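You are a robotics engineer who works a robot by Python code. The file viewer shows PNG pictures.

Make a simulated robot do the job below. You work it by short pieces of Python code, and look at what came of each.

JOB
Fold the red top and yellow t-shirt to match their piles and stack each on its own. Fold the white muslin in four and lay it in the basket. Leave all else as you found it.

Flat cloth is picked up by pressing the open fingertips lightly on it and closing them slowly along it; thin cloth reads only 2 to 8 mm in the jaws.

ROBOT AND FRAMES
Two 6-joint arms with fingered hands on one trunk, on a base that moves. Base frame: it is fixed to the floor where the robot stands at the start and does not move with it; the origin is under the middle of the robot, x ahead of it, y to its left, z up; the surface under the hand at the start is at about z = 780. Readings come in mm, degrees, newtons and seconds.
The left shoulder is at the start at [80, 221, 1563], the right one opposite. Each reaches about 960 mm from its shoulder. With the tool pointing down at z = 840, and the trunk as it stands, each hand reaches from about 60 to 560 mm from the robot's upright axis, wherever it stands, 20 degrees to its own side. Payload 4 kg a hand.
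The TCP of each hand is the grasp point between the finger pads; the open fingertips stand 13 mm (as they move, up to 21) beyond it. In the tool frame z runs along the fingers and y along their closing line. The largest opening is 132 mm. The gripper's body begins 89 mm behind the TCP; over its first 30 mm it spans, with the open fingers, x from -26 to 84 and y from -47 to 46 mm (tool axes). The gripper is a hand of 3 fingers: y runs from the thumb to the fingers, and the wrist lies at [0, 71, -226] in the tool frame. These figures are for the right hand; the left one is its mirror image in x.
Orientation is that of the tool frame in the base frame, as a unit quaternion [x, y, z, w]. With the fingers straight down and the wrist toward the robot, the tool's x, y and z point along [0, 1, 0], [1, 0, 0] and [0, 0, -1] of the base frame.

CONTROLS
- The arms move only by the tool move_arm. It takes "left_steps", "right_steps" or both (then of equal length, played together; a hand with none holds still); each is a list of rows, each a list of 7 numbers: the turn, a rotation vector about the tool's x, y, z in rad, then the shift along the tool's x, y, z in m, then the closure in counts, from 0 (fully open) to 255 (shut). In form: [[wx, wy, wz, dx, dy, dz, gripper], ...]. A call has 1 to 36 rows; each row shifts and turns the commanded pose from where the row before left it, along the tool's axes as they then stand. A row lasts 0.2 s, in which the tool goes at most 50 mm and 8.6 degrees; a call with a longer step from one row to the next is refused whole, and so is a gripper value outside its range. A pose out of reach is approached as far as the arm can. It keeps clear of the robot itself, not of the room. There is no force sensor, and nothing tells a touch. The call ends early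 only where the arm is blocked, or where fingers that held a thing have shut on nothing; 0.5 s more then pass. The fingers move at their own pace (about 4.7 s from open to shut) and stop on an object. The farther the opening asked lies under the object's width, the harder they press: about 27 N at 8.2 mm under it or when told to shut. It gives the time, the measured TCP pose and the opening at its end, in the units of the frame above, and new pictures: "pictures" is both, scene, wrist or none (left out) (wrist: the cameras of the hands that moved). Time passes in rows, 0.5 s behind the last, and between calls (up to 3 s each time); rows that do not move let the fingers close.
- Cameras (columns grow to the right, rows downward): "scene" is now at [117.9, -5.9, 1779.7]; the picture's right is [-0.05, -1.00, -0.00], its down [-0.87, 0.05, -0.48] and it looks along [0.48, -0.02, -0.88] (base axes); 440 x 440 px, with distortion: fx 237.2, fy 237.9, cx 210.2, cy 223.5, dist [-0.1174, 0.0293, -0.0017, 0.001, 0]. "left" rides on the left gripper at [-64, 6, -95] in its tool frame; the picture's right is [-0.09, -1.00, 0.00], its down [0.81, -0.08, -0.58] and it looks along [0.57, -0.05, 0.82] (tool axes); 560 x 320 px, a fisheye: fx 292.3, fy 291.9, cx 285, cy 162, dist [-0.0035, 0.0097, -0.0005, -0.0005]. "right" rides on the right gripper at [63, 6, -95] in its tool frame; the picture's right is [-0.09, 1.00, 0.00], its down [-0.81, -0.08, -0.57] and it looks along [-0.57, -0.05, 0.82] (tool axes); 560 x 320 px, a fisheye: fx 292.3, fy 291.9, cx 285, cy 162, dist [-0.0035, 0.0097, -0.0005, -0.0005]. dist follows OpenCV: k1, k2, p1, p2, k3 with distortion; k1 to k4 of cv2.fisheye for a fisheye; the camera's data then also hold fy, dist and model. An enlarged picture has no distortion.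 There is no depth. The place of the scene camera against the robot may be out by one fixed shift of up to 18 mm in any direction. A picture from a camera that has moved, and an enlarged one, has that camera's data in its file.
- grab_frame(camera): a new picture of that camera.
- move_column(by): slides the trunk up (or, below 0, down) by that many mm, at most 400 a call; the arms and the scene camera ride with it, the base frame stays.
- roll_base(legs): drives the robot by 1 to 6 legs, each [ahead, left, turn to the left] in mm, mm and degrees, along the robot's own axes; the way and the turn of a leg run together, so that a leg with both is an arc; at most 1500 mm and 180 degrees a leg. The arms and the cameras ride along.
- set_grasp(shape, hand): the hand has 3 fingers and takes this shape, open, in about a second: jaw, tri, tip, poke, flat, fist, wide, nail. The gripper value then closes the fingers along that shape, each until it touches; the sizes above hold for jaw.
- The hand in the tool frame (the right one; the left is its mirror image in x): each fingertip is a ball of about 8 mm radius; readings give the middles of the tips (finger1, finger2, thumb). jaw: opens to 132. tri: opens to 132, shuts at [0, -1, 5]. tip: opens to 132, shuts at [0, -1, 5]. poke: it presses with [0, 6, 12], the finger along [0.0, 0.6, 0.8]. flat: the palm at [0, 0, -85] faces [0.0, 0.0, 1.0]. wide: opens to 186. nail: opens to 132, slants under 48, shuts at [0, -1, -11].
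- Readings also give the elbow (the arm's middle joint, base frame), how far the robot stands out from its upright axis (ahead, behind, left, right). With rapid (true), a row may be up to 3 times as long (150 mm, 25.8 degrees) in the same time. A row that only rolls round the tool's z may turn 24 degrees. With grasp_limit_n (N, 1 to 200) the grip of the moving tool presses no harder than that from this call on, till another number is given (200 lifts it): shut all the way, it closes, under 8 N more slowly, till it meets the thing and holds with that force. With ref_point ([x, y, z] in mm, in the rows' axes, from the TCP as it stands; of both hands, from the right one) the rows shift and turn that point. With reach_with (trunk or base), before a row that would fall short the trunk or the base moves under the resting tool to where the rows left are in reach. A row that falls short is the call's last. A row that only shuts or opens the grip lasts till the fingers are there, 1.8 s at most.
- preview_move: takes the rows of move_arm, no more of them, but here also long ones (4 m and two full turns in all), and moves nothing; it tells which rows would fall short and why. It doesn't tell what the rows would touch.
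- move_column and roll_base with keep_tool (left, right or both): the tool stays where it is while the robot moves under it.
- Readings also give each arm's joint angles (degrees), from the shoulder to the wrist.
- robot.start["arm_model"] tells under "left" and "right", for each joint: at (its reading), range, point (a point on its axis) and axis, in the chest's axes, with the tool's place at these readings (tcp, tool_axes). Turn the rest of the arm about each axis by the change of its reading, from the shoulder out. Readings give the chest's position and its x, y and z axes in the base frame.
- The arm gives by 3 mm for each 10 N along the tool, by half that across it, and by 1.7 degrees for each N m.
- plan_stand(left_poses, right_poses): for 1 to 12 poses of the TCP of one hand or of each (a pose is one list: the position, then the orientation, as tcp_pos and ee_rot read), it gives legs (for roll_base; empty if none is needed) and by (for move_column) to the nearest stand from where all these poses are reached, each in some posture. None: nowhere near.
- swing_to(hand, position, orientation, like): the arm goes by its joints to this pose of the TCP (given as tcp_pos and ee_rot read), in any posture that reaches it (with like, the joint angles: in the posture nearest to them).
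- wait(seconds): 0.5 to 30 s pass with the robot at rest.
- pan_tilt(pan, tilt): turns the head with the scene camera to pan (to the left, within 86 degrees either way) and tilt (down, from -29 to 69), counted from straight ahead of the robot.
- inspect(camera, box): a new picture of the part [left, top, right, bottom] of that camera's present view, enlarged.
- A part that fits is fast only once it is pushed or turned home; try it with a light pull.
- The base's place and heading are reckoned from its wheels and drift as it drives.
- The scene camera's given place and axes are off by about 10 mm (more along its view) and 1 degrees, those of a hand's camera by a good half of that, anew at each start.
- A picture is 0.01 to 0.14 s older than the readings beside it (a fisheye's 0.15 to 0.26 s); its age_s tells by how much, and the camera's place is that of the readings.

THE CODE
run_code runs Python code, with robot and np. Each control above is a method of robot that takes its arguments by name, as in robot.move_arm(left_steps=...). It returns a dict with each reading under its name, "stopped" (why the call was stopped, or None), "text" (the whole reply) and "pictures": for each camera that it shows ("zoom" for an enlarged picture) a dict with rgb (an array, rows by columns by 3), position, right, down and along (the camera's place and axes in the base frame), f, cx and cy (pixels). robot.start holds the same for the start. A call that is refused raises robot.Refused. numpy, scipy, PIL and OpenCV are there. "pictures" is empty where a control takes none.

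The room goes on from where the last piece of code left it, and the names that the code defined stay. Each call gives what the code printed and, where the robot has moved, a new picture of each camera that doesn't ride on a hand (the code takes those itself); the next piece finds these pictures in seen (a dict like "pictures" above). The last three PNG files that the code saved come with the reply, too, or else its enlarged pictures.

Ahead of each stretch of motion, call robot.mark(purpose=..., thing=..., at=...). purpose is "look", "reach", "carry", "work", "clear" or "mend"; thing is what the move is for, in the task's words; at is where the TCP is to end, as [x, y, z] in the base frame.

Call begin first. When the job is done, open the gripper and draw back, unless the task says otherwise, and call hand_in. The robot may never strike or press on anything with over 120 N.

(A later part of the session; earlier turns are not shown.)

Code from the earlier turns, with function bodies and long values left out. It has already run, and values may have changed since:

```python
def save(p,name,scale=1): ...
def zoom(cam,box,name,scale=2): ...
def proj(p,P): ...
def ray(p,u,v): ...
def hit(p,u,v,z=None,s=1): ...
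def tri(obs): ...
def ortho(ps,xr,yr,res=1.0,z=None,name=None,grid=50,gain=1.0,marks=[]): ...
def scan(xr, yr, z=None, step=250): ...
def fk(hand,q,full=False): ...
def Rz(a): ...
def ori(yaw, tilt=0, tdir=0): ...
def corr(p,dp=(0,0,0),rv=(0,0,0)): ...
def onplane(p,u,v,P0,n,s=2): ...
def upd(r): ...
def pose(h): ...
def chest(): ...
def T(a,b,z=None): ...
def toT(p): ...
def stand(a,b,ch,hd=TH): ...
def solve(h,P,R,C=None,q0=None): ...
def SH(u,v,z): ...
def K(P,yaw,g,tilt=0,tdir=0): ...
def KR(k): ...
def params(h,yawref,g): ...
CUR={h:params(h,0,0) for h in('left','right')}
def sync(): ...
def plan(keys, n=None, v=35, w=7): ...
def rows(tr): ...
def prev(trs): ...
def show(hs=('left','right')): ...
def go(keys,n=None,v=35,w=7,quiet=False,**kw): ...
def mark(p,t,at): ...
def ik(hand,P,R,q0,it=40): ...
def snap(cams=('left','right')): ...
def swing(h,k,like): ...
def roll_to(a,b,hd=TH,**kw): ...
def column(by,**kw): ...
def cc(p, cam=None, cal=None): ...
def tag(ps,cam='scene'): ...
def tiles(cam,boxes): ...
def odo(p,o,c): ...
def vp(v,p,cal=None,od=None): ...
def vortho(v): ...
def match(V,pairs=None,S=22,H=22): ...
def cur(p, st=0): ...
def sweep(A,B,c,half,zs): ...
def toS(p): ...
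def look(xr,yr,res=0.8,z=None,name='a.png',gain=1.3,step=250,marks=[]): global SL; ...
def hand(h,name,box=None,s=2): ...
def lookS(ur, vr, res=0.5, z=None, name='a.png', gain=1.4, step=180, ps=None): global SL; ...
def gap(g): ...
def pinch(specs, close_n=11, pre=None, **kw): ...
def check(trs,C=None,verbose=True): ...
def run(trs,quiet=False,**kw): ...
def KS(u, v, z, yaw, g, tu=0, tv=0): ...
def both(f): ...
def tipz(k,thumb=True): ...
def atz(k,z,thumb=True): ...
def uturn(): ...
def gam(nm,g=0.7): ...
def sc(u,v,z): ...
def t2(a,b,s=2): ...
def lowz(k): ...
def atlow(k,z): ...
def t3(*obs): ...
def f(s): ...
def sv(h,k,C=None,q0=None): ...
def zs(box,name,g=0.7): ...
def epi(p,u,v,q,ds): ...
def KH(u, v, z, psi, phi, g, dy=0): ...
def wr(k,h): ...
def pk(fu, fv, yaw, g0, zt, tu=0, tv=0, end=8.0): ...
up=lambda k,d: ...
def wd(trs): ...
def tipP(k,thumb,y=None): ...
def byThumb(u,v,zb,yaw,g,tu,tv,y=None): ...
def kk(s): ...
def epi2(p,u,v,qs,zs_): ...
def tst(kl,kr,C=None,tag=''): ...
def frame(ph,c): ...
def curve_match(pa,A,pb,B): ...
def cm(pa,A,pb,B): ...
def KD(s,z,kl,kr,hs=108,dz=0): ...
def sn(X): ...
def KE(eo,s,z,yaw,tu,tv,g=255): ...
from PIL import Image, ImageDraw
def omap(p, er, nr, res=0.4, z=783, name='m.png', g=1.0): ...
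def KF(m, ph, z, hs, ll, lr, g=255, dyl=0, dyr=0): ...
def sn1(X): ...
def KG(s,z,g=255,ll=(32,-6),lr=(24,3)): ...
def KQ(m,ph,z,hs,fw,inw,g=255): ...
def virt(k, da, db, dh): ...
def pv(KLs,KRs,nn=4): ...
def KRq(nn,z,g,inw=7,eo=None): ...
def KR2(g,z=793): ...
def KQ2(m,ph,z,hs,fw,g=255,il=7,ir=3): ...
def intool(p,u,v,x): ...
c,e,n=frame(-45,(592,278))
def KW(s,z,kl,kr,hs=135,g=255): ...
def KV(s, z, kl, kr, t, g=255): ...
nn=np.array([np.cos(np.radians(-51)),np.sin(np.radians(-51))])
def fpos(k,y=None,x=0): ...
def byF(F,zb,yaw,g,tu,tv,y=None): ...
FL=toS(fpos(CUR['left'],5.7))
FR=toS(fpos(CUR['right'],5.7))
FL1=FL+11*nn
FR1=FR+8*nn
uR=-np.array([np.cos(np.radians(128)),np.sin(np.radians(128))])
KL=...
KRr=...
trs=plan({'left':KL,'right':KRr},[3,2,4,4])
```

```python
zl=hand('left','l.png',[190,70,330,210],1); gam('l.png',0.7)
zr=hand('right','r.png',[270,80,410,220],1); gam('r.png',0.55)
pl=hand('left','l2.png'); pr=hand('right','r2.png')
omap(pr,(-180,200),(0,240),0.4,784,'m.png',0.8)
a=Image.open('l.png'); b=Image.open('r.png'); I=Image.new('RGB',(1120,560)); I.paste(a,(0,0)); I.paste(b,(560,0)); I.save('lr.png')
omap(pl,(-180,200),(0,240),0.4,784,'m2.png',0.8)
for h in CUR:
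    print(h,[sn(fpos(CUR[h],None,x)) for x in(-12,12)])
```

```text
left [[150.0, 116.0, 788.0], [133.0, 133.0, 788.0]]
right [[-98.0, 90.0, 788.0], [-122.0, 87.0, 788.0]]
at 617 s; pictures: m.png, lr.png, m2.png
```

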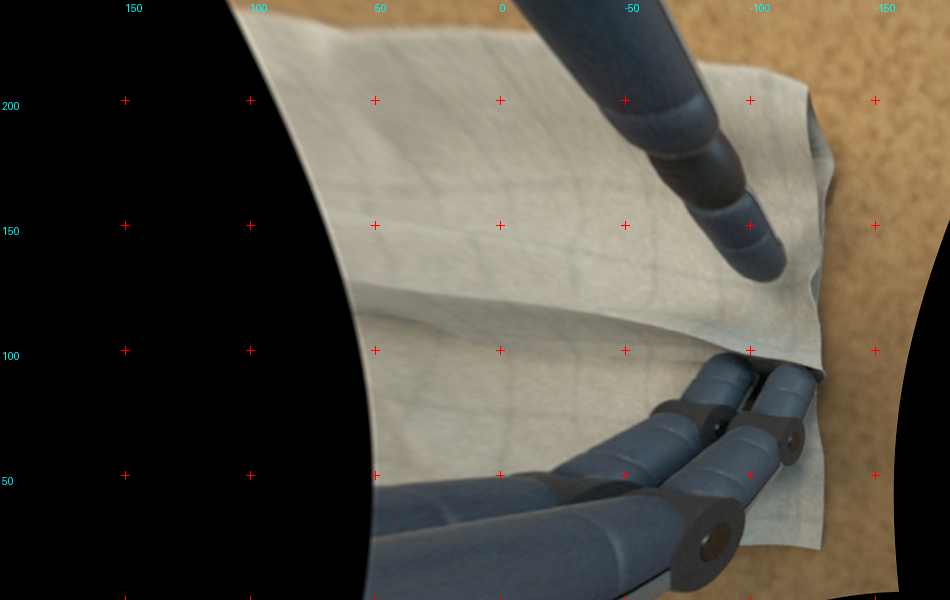

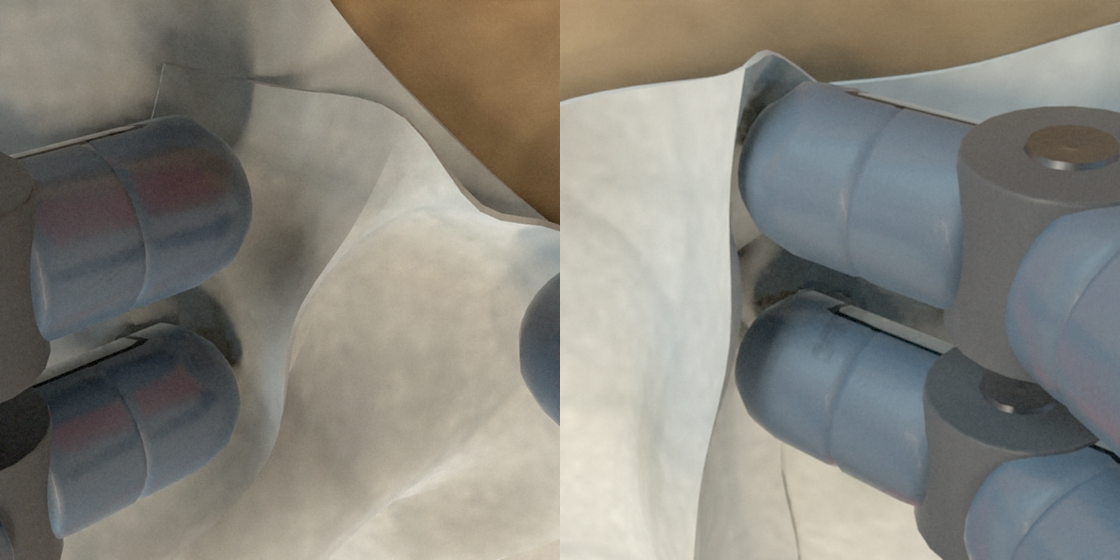

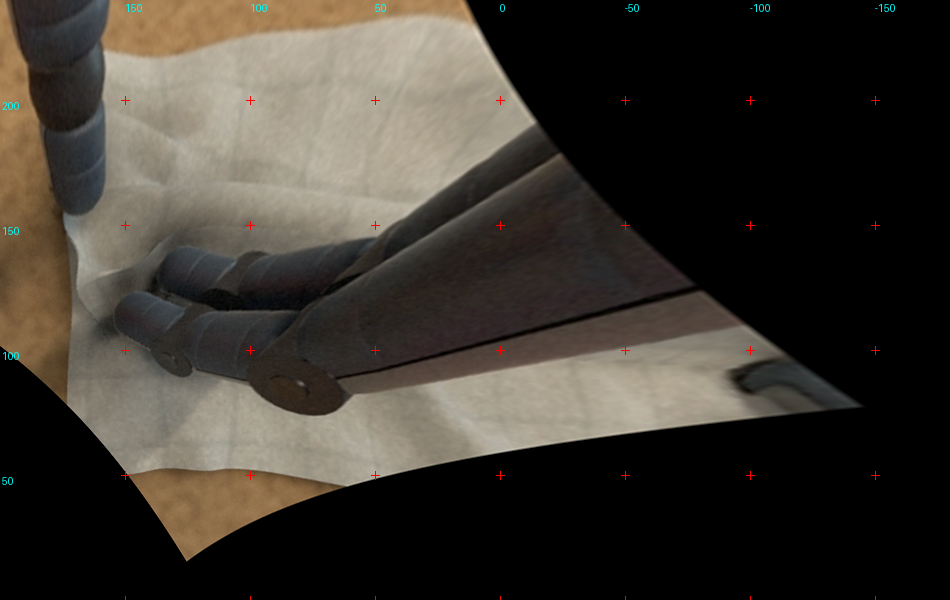

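```python
dL=9*e-46*n; dR=-1*e-54*n
def stroke(f,zb=779.3):
    return byF(FL1+f*dL,zb,-180,208,15,0),byF(FR1+f*dR,zb,128,208,*(15*uR))
a0,b0=stroke(0.02); a1,b1=stroke(0.5)
trs=plan({'left':[a0,a1],'right':[b0,b1]},[1,6]); print(check(trs),wd(trs))
mark('work','white muslin',b1)
run(trs)
zl=hand('left','l.png',[160,40,380,260],1); gam('l.png',0.7)
zr=hand('right','r.png',[230,40,450,260],1); gam('r.png',0.55)
def lr(name='lr.png'):
    a=Image.open('l.png'); b=Image.open('r.png'); I=Image.new('RGB',(a.width+b.width,max(a.height,b.height))); I.paste(a,(0,0)); I.paste(b,(a.width,0)); I.save(name)
lr()
zS=zs([165,170,255,250],'s.png',0.9)
```

```text
left 7 rows; min [ -15.   23.   53.  -26.  -30. -152.] max [ -13.   27.   59.  -23.  -29. -148.] maxstep 1.0 bad []
right 7 rows; min [-37.   6.  81. -55. -89. -92.] max [-33.   7.  82. -55. -86. -90.] maxstep 1.0 bad []
True [175. 175. 176. 177. 178. 179. 180. 181.]
left pos [819.1, 206.7, 800.0] cmd [ 818.8  206.1  797.3 -187.4   14.9   -1.9  208. ] w 23.2 tips [[-12.4, 19.9, 4.6], [12.5, 20.3, 5.4], [0.5, -21.3, 3.7]] q [-13.2, 22.1, 0.0, 61.4, -21.4, -30.6, -153.4]
right pos [582.0, 68.1, 799.4] cmd [582.3  67.3 797.3 120.6   7.6 -12.9 208. ] w 24.1 tips [[11.7, 20.1, 4.8], [-12.1, 20.6, 5.1], [0.2, -20.2, 4.2]] q [-37.7, 5.8, 0.0, 83.7, -55.1, -89.4, -89.5]
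base [101.6, 197.1, -7.4] chest [106.7, 195.4, 1409.9] t 618.9
at 619 s; pictures: scene, r.png, lr.png, s.png
```

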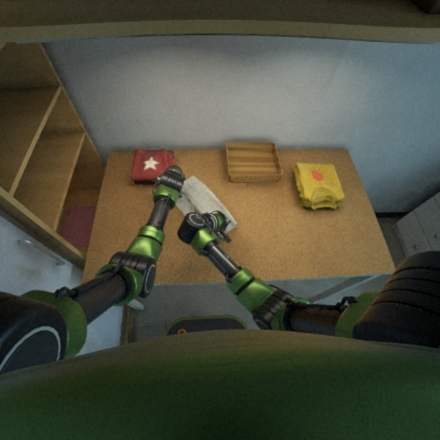

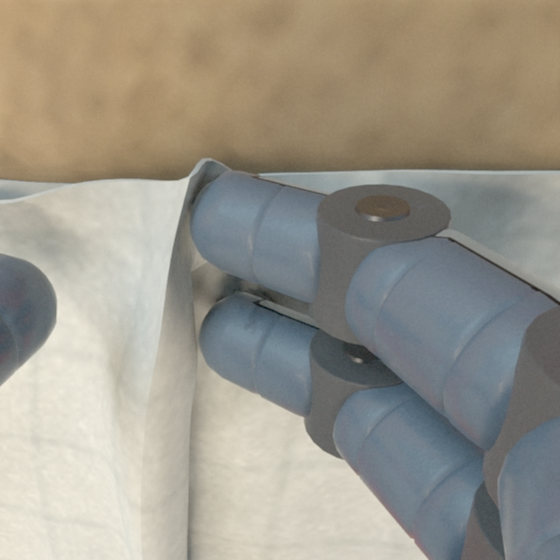

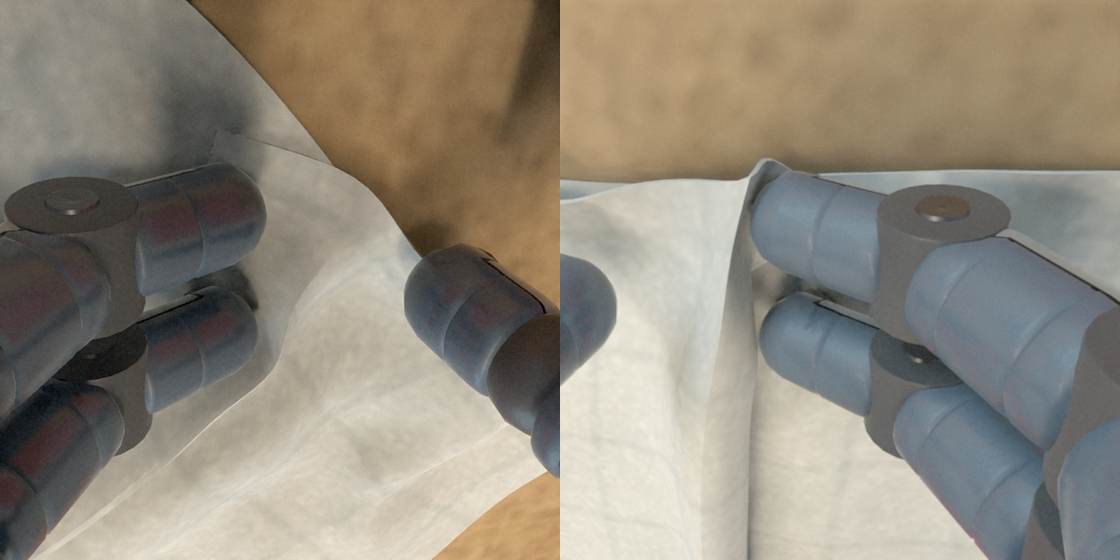

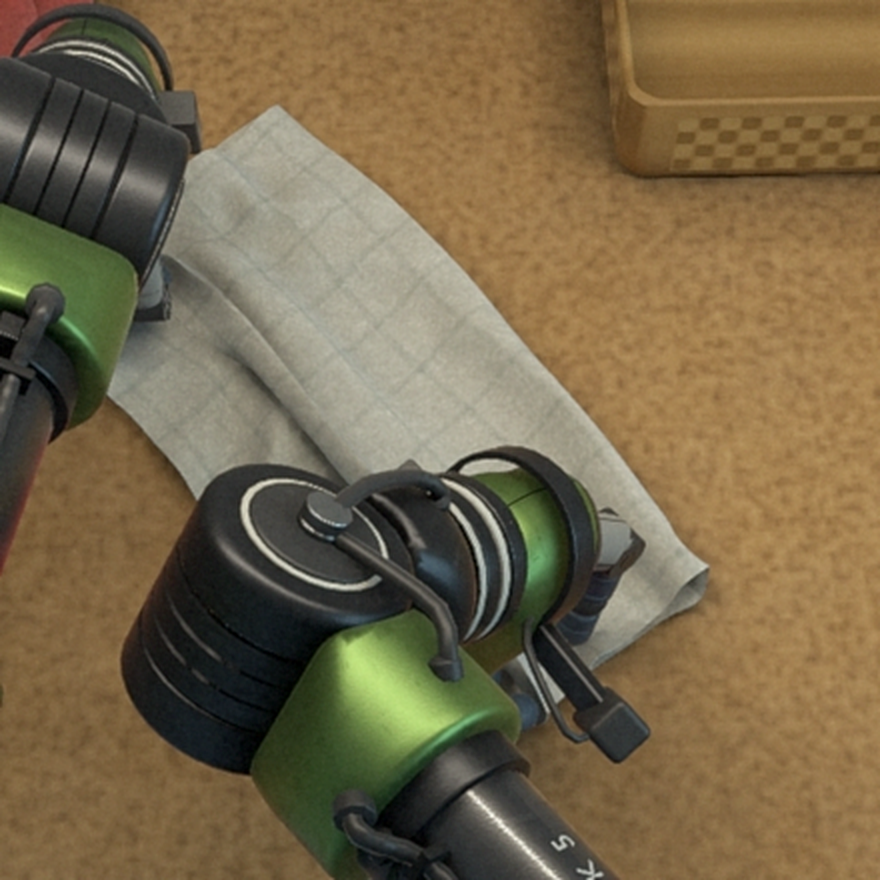

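```python
pl=hand('left','l2.png'); pr=hand('right','r2.png')
omap(pr,(-180,200),(-20,240),0.4,784,'m.png',0.8)
omap(zS,(-180,200),(-20,240),0.4,784,'m2.png',1.2)
zr=hand('right','r.png',[200,160,400,320],1); gam('r.png',1.5)
for h in CUR:
    print(h,[sn(fpos(CUR[h],None,x)) for x in(-12,12)])
```

```text
left [[155.0, 93.0, 787.0], [138.0, 110.0, 787.0]]
right [[-99.0, 63.0, 787.0], [-123.0, 60.0, 787.0]]
at 619 s; pictures: m.png, m2.png, r.png
```

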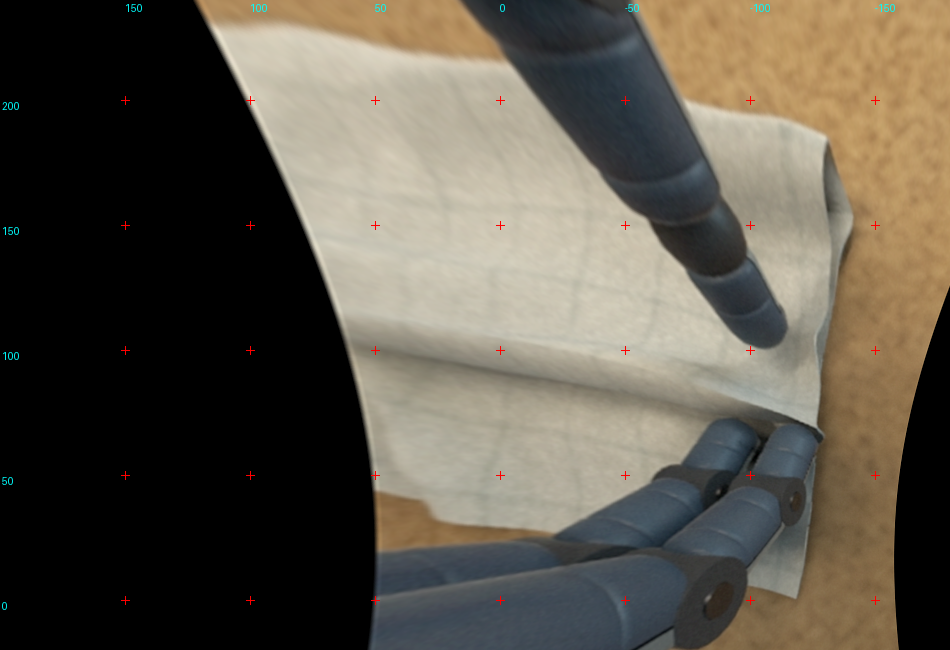

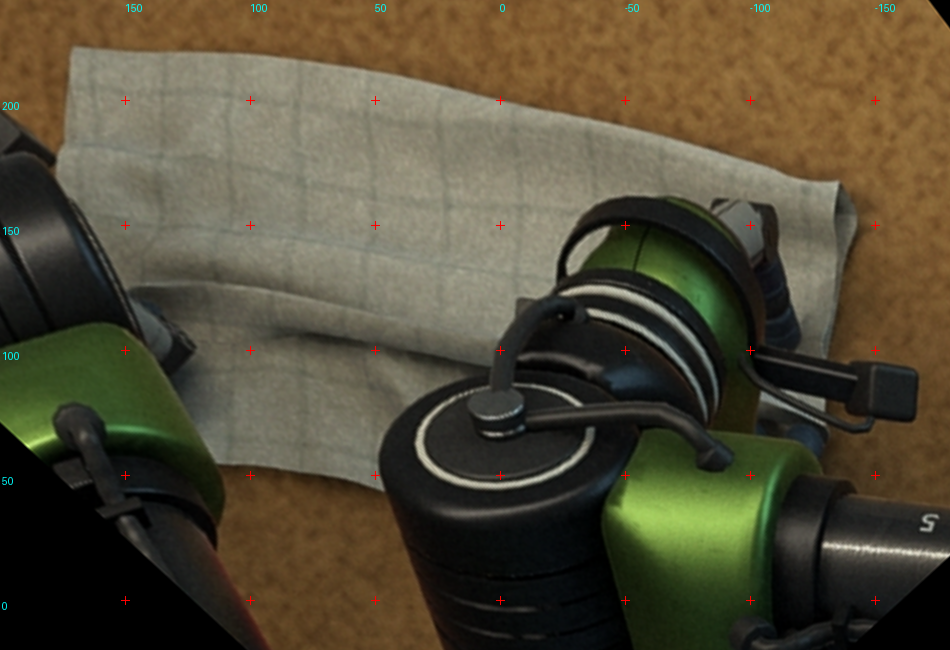

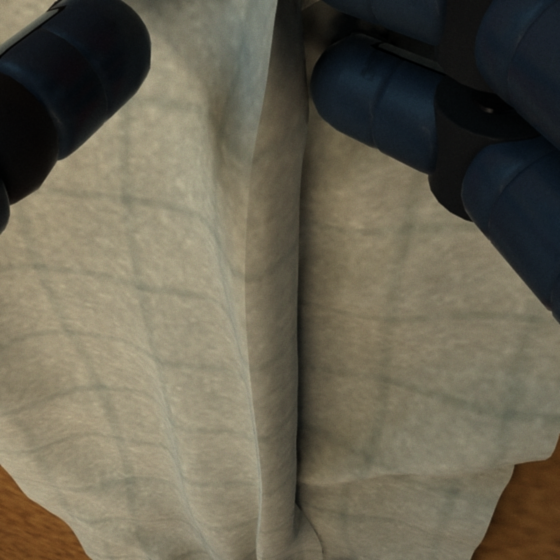

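```python
FR2=FR1+0.5*dR
K=[byF(FR2,779.6,128,220,*(7*uR)),byF(FR2,779.8,128,220,*(0.5*uR))]
K+=[byF(FR2,779.8,128,g,*(0.5*uR)) for g in(238,255)]+[byF(FR2,779.8,128,255,*(0.5*uR))]
K+=[up(K[-1],22)]
K[-1][:3]+=SH(*(-4*n+2*e),0)-SH(0,0,0)
trs=plan({'right':K},[2,2,3,3,2,4]); print(check(trs),wd(trs))
for k in K: print(np.round(k,1),round(tipz(k),1),round(tipz(k,False),1))
mark('mend','white muslin',K[-1])
run(trs)
zr=hand('right','r.png',[140,0,460,320],1); gam('r.png',0.8)
zS=zs([165,170,255,250],'s.png',0.9)
```

```text
right 16 rows; min [-37.   6.  82. -55. -91. -99.] max [-30.   7.  89. -40. -87. -90.] maxstep 5.0 bad []
True [181. 178. 176. 175. 175. 175. 175. 175. 175. 175. 175. 175. 175. 176. 176. 177. 178.]
[581.3  68.9 794.6 120.6   3.6  -6.  220. ] 784.6 779.6
[581.7  68.3 792.9 120.6   0.3  -0.4 220. ] 780.9 779.8
[579.3  72.3 792.9 120.6   0.3  -0.4 238. ] 780.8 779.8
[577.1  76.1 792.9 120.6   0.3  -0.4 255. ] 780.7 779.8
[577.1  76.1 792.9 120.6   0.3  -0.4 255. ] 780.7 779.8
[576.2  80.4 814.9 120.6   0.3  -0.4 255. ] 802.7 801.8
right pos [575.1, 81.9, 816.4] cmd [576.2  80.4 814.9 120.6   0.3  -0.4 255. ] w 8.7 tips [[12.2, 5.9, 1.6], [-12.1, 7.5, 2.7], [-0.6, -5.1, -0.1]] q [-32.5, 6.1, 0.0, 90.4, -40.4, -91.4, -98.4]
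base [101.6, 197.1, -7.4] chest [106.4, 195.6, 1409.9] t 623.4
at 623 s; pictures: scene, r.png, s.png
```

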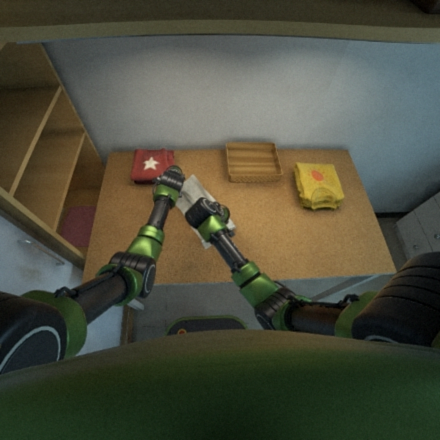

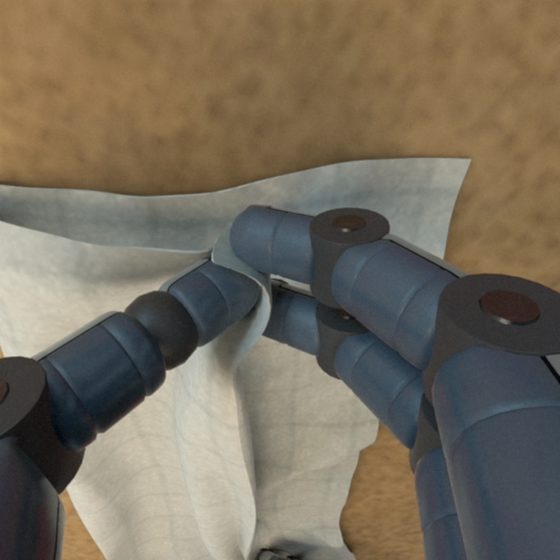

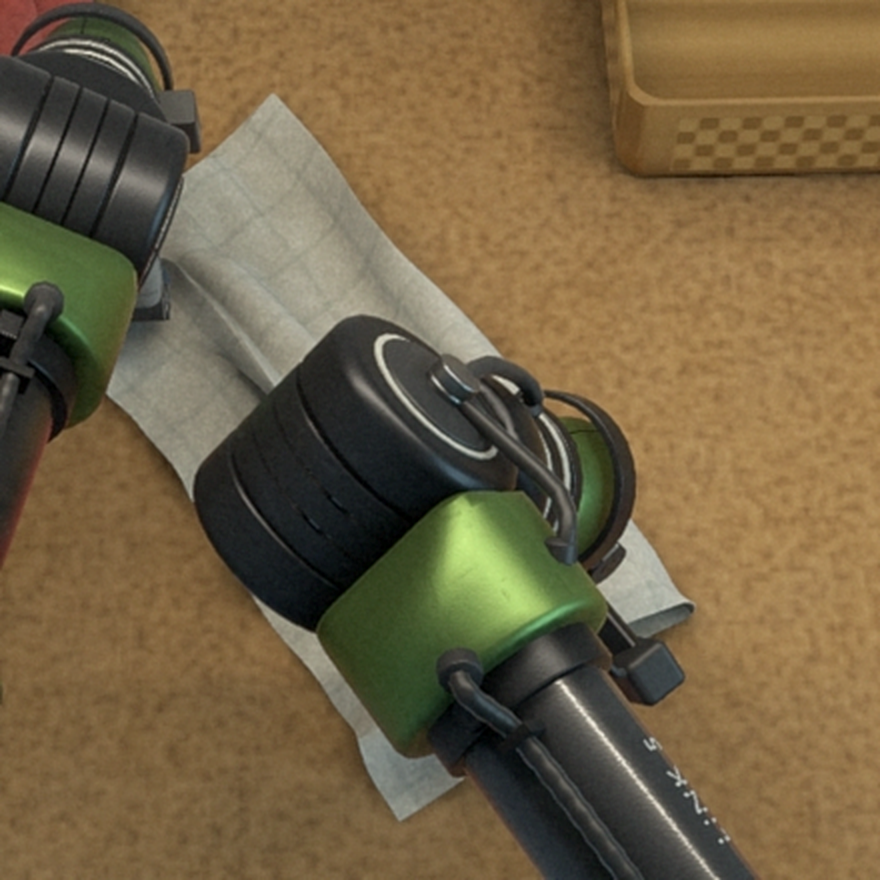

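```python
pl=hand('left','l2.png'); pr=hand('right','r2.png')
omap(pr,(-180,200),(-20,240),0.4,783,'m.png',0.8)
omap(zS,(-180,200),(-20,240),0.4,784,'m2.png',1.2)
omap(pl,(-180,200),(-20,240),0.4,783,'m3.png',0.8)
print(sn(CUR['right']))
```

```text
[-110.0, 66.0, 815.0]
at 623 s; pictures: m.png, m2.png, m3.png
```

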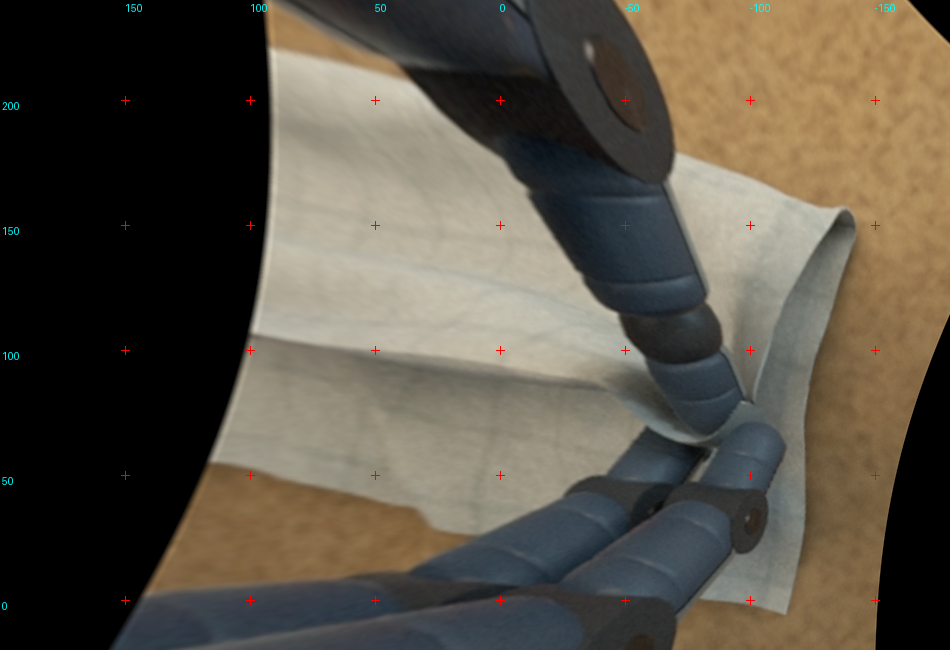

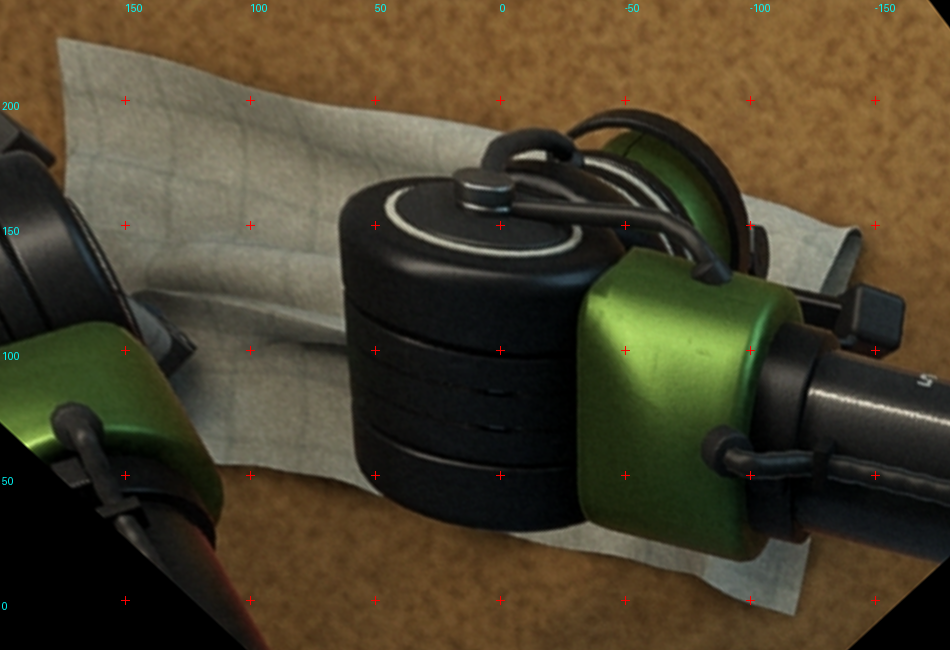

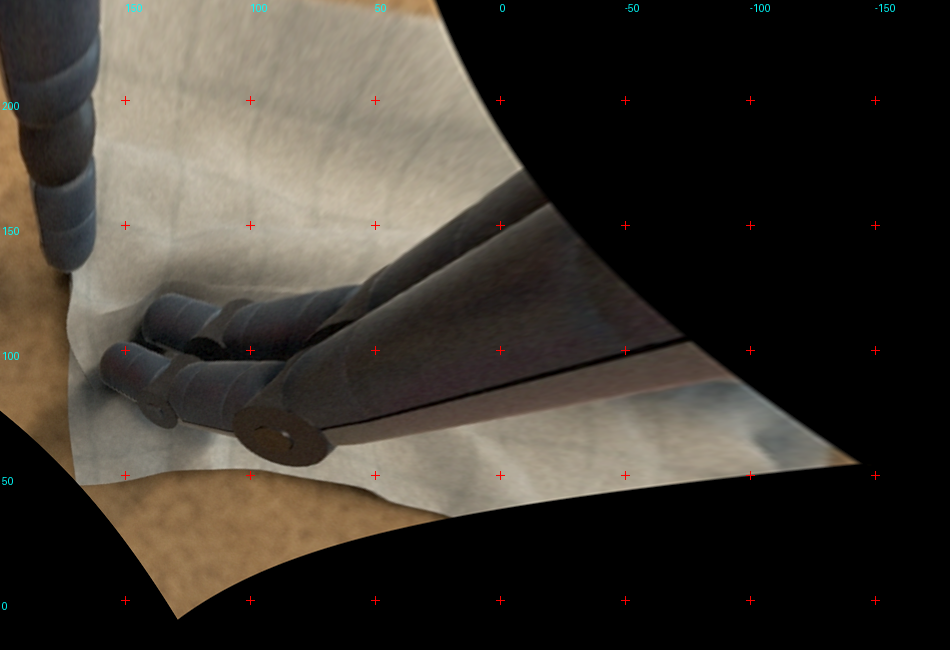

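```python
pl=hand('left','l2.png')
zP=zs([130,140,200,210],'s.png',0.9)
print(toS(pl['position']),pl['position'][2])
```

```text
[751.9 372.3] 883.5839293404332
at 623 s; pictures: l2.png, s.png
```

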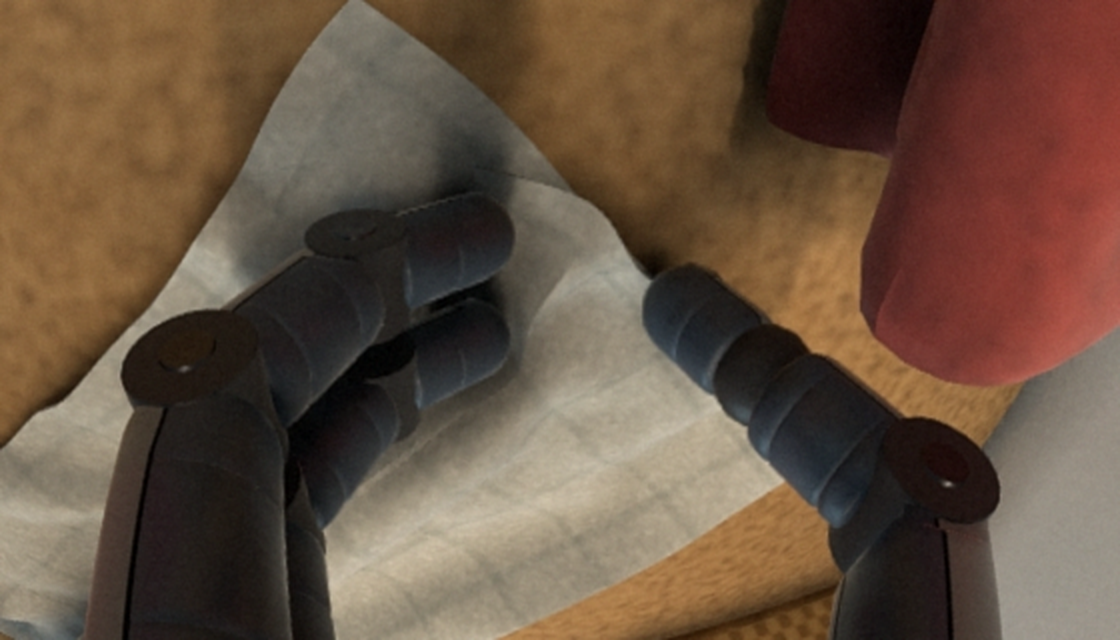

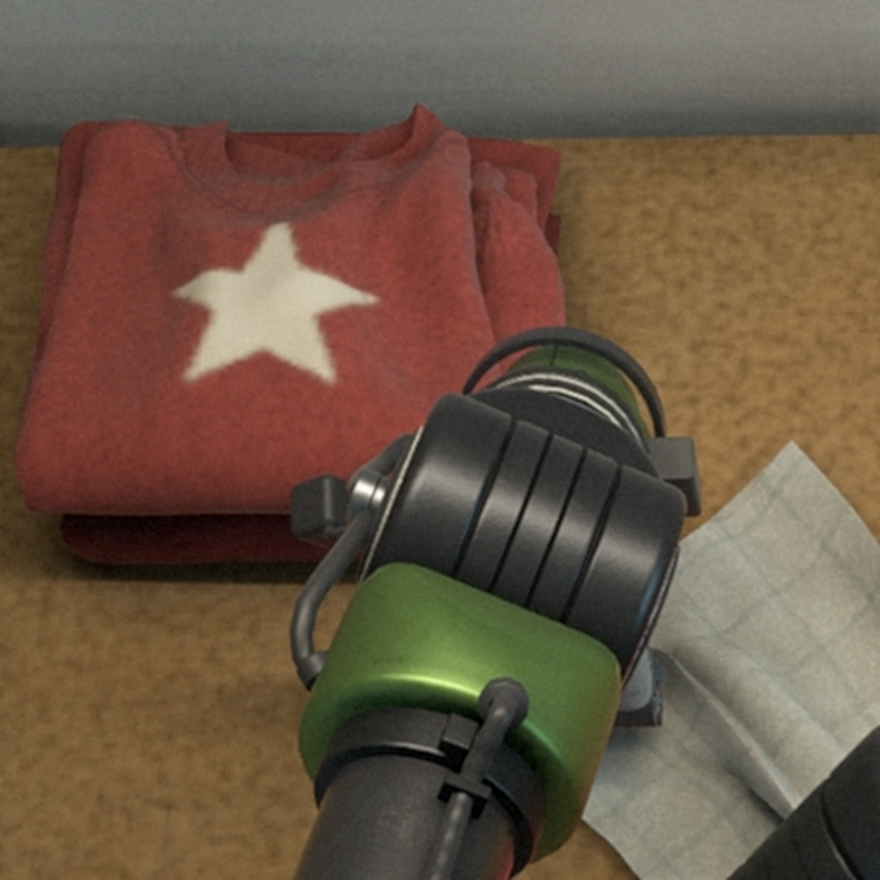

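```python
for z in(825,835,845):
    print(z,[np.round(toS(hit(pl,u,v,z,2))).tolist() for u,v in[(862,290),(905,130),(990,385)]],[np.round(toS(hit(zP,u,v,z,1))).tolist() for u,v in[(30,510),(280,516)]])
print(toS(hit(pl,768,110,790,2)))
# thumb's middle joint in the tool frame (disc at x=-10)
R=KR(CUR['left']); P0=pose('left')[0]
d=ray(pl,(940+.5)/2-.5,(470+.5)/2-.5); o=R.T@(pl['position']-P0); dd=R.T@d; t=(-11-o[0])/dd[0]; J=o+t*dd; print(J, toS(P0+R@J),(P0+R@J)[2])
```

```text
825 [[824.0, 330.0], [820.0, 358.0], [894.0, 297.0]] [[615.0, 479.0], [604.0, 320.0]]
835 [[811.0, 337.0], [809.0, 361.0], [870.0, 310.0]] [[609.0, 476.0], [599.0, 319.0]]
845 [[799.0, 345.0], [797.0, 363.0], [845.0, 322.0]] [[604.0, 473.0], [593.0, 318.0]]
[820.4 349.6]
[-11.         -46.47622463 -45.87564329] [818.3 321.8] 856.9414007315
at 623 s; pictures: none, as the robot has not moved
```

```python
FL2=FL1+0.5*dL; FL3=FL2+12*e-31*n
KL=[byF(FL2+0.3*(FL3-FL2),779.3,-180,222,20,0),byF(FL3,779.3,-180,232,24,0)]
KRr=[KE(-113,52,836,127,0,0),KE(-109,22,840,124,0,0)]
trs=plan({'left':KL,'right':KRr},[4,6]); print(check(trs),wd(trs))
mark('work','white muslin',KRr[-1])
run(trs)
pr=hand('right','r.png'); 
zS=zs([165,170,255,260],'s.png',0.9)
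pl=hand('left','l.png')
```

```text
left 10 rows; min [ -13.   14.   59.  -28.  -30. -153.] max [ -11.   23.   69.  -22.  -22. -148.] maxstep 1.0 bad []
right 10 rows; min [ -37.    6.   89.  -41. -100.  -99.] max [-32.   6.  94. -40. -90. -94.] maxstep 1.0 bad []
True [178. 178. 178. 179. 179. 179. 178. 178. 177. 177. 176.]
left pos [802.1, 239.8, 799.1] cmd [ 802.   238.9  797.5 -187.4   23.8   -3.1  232. ] w 12.5 tips [[-12.0, 13.6, 5.7], [11.8, 12.6, 5.4], [-0.4, -15.2, 4.0]] q [-11.0, 13.0, 0.0, 70.7, -26.6, -22.2, -150.2]
right pos [549.0, 117.2, 841.1] cmd [549.9 115.5 840.  116.6   0.    0.  255. ] w 8.7 tips [[12.2, 5.9, 1.6], [-12.1, 7.5, 2.7], [-0.6, -5.1, -0.1]] q [-38.3, 5.8, 0.0, 94.9, -41.1, -100.8, -93.7]
base [101.6, 197.1, -7.4] chest [106.8, 195.8, 1409.9] t 625.9
at 626 s; pictures: scene, r.png, s.png, l.png
```

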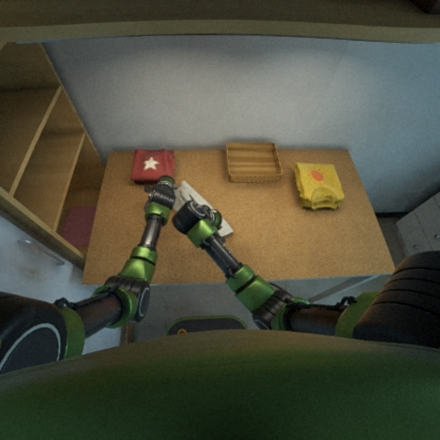

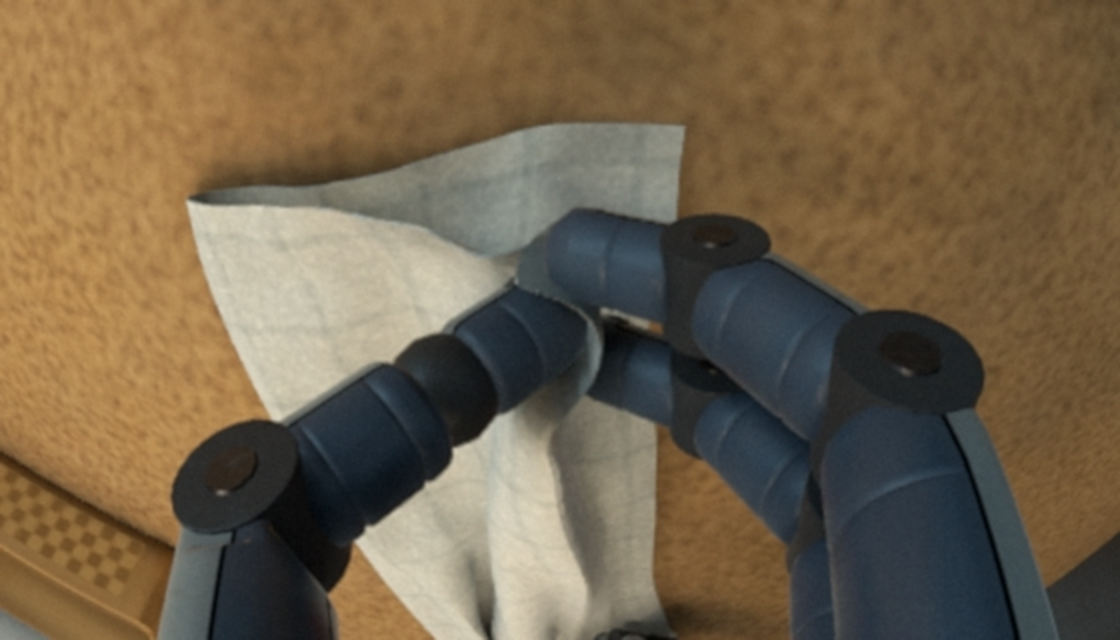

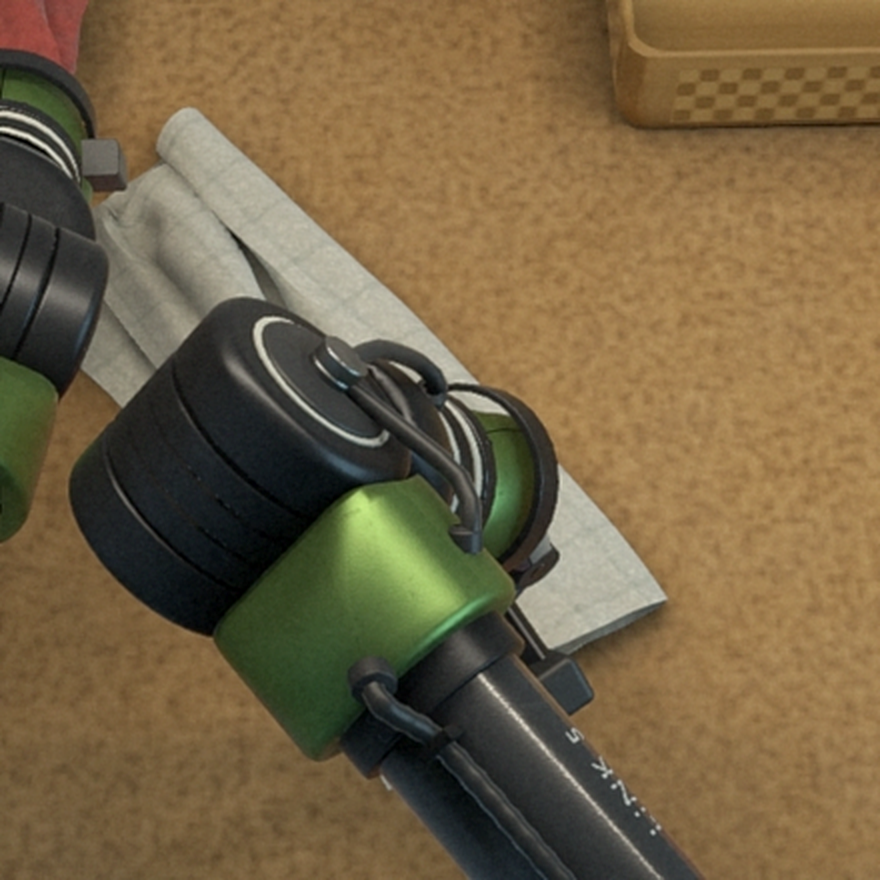

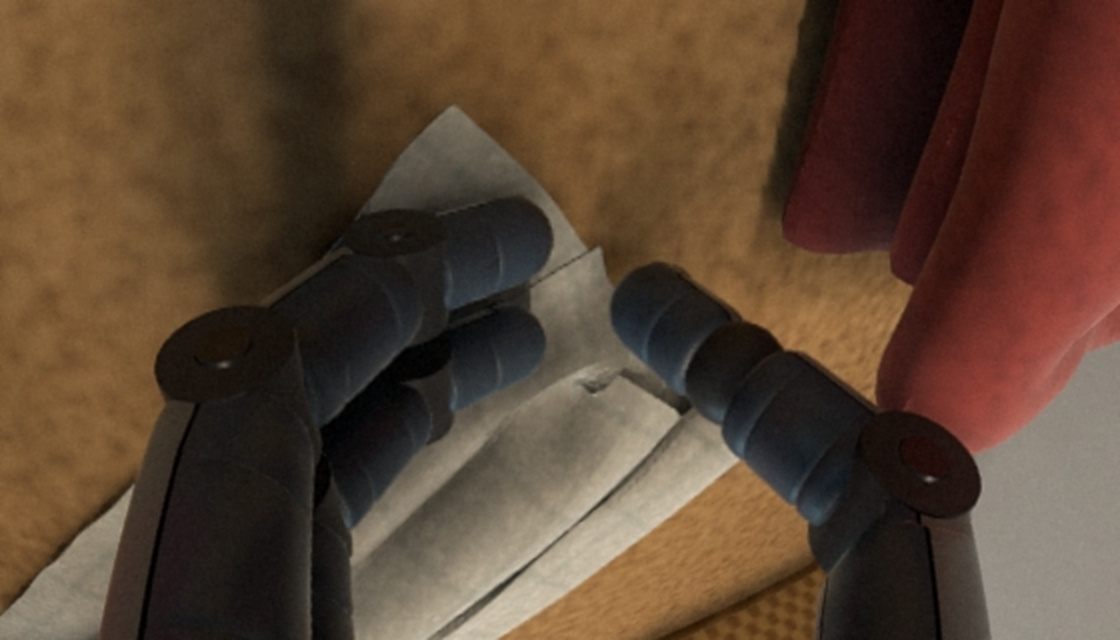

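```python
omap(pr,(-180,220),(-40,240),0.42,783,'m.png',0.8)
omap(zS,(-180,220),(-40,240),0.42,784,'m2.png',1.2)
zl=hand('left','l.png',[180,40,420,320],1); gam('l.png',0.8)
zr=hand('right','r.png',[170,180,370,320],1); gam('r.png',1.2); lr()
print(sn(CUR['right']),[sn(fpos(CUR['left'],None,x)) for x in(-12,12)])
```

```text
[-109.0, 22.0, 840.0] [[167.0, 62.0, 787.0], [150.0, 79.0, 787.0]]
at 626 s; pictures: l.png, r.png, lr.png
```

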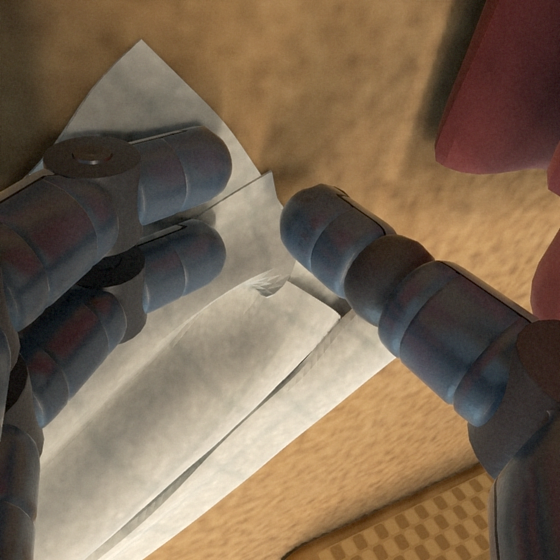

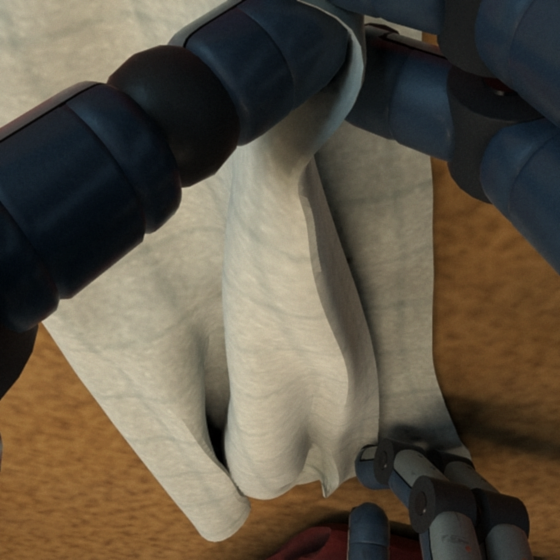

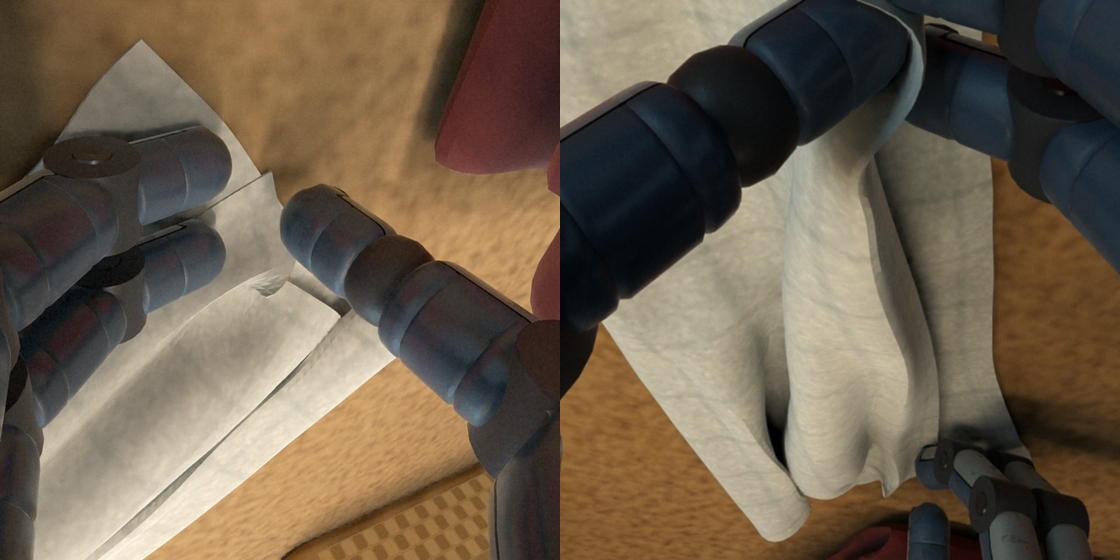

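View m.png

```text
The path m.png is not an absolute path, it should start with `/`. Maybe you meant /m.png?
```

```python
omap(pr,(-180,220),(-40,240),0.42,783,'m.png',0.8)
omap(zS,(-180,220),(-40,240),0.42,784,'m2.png',1.2)
zS2=zs([168,172,204,208],'s.png',1.2)
```

```text
at 626 s; pictures: m.png, m2.png, s.png
```

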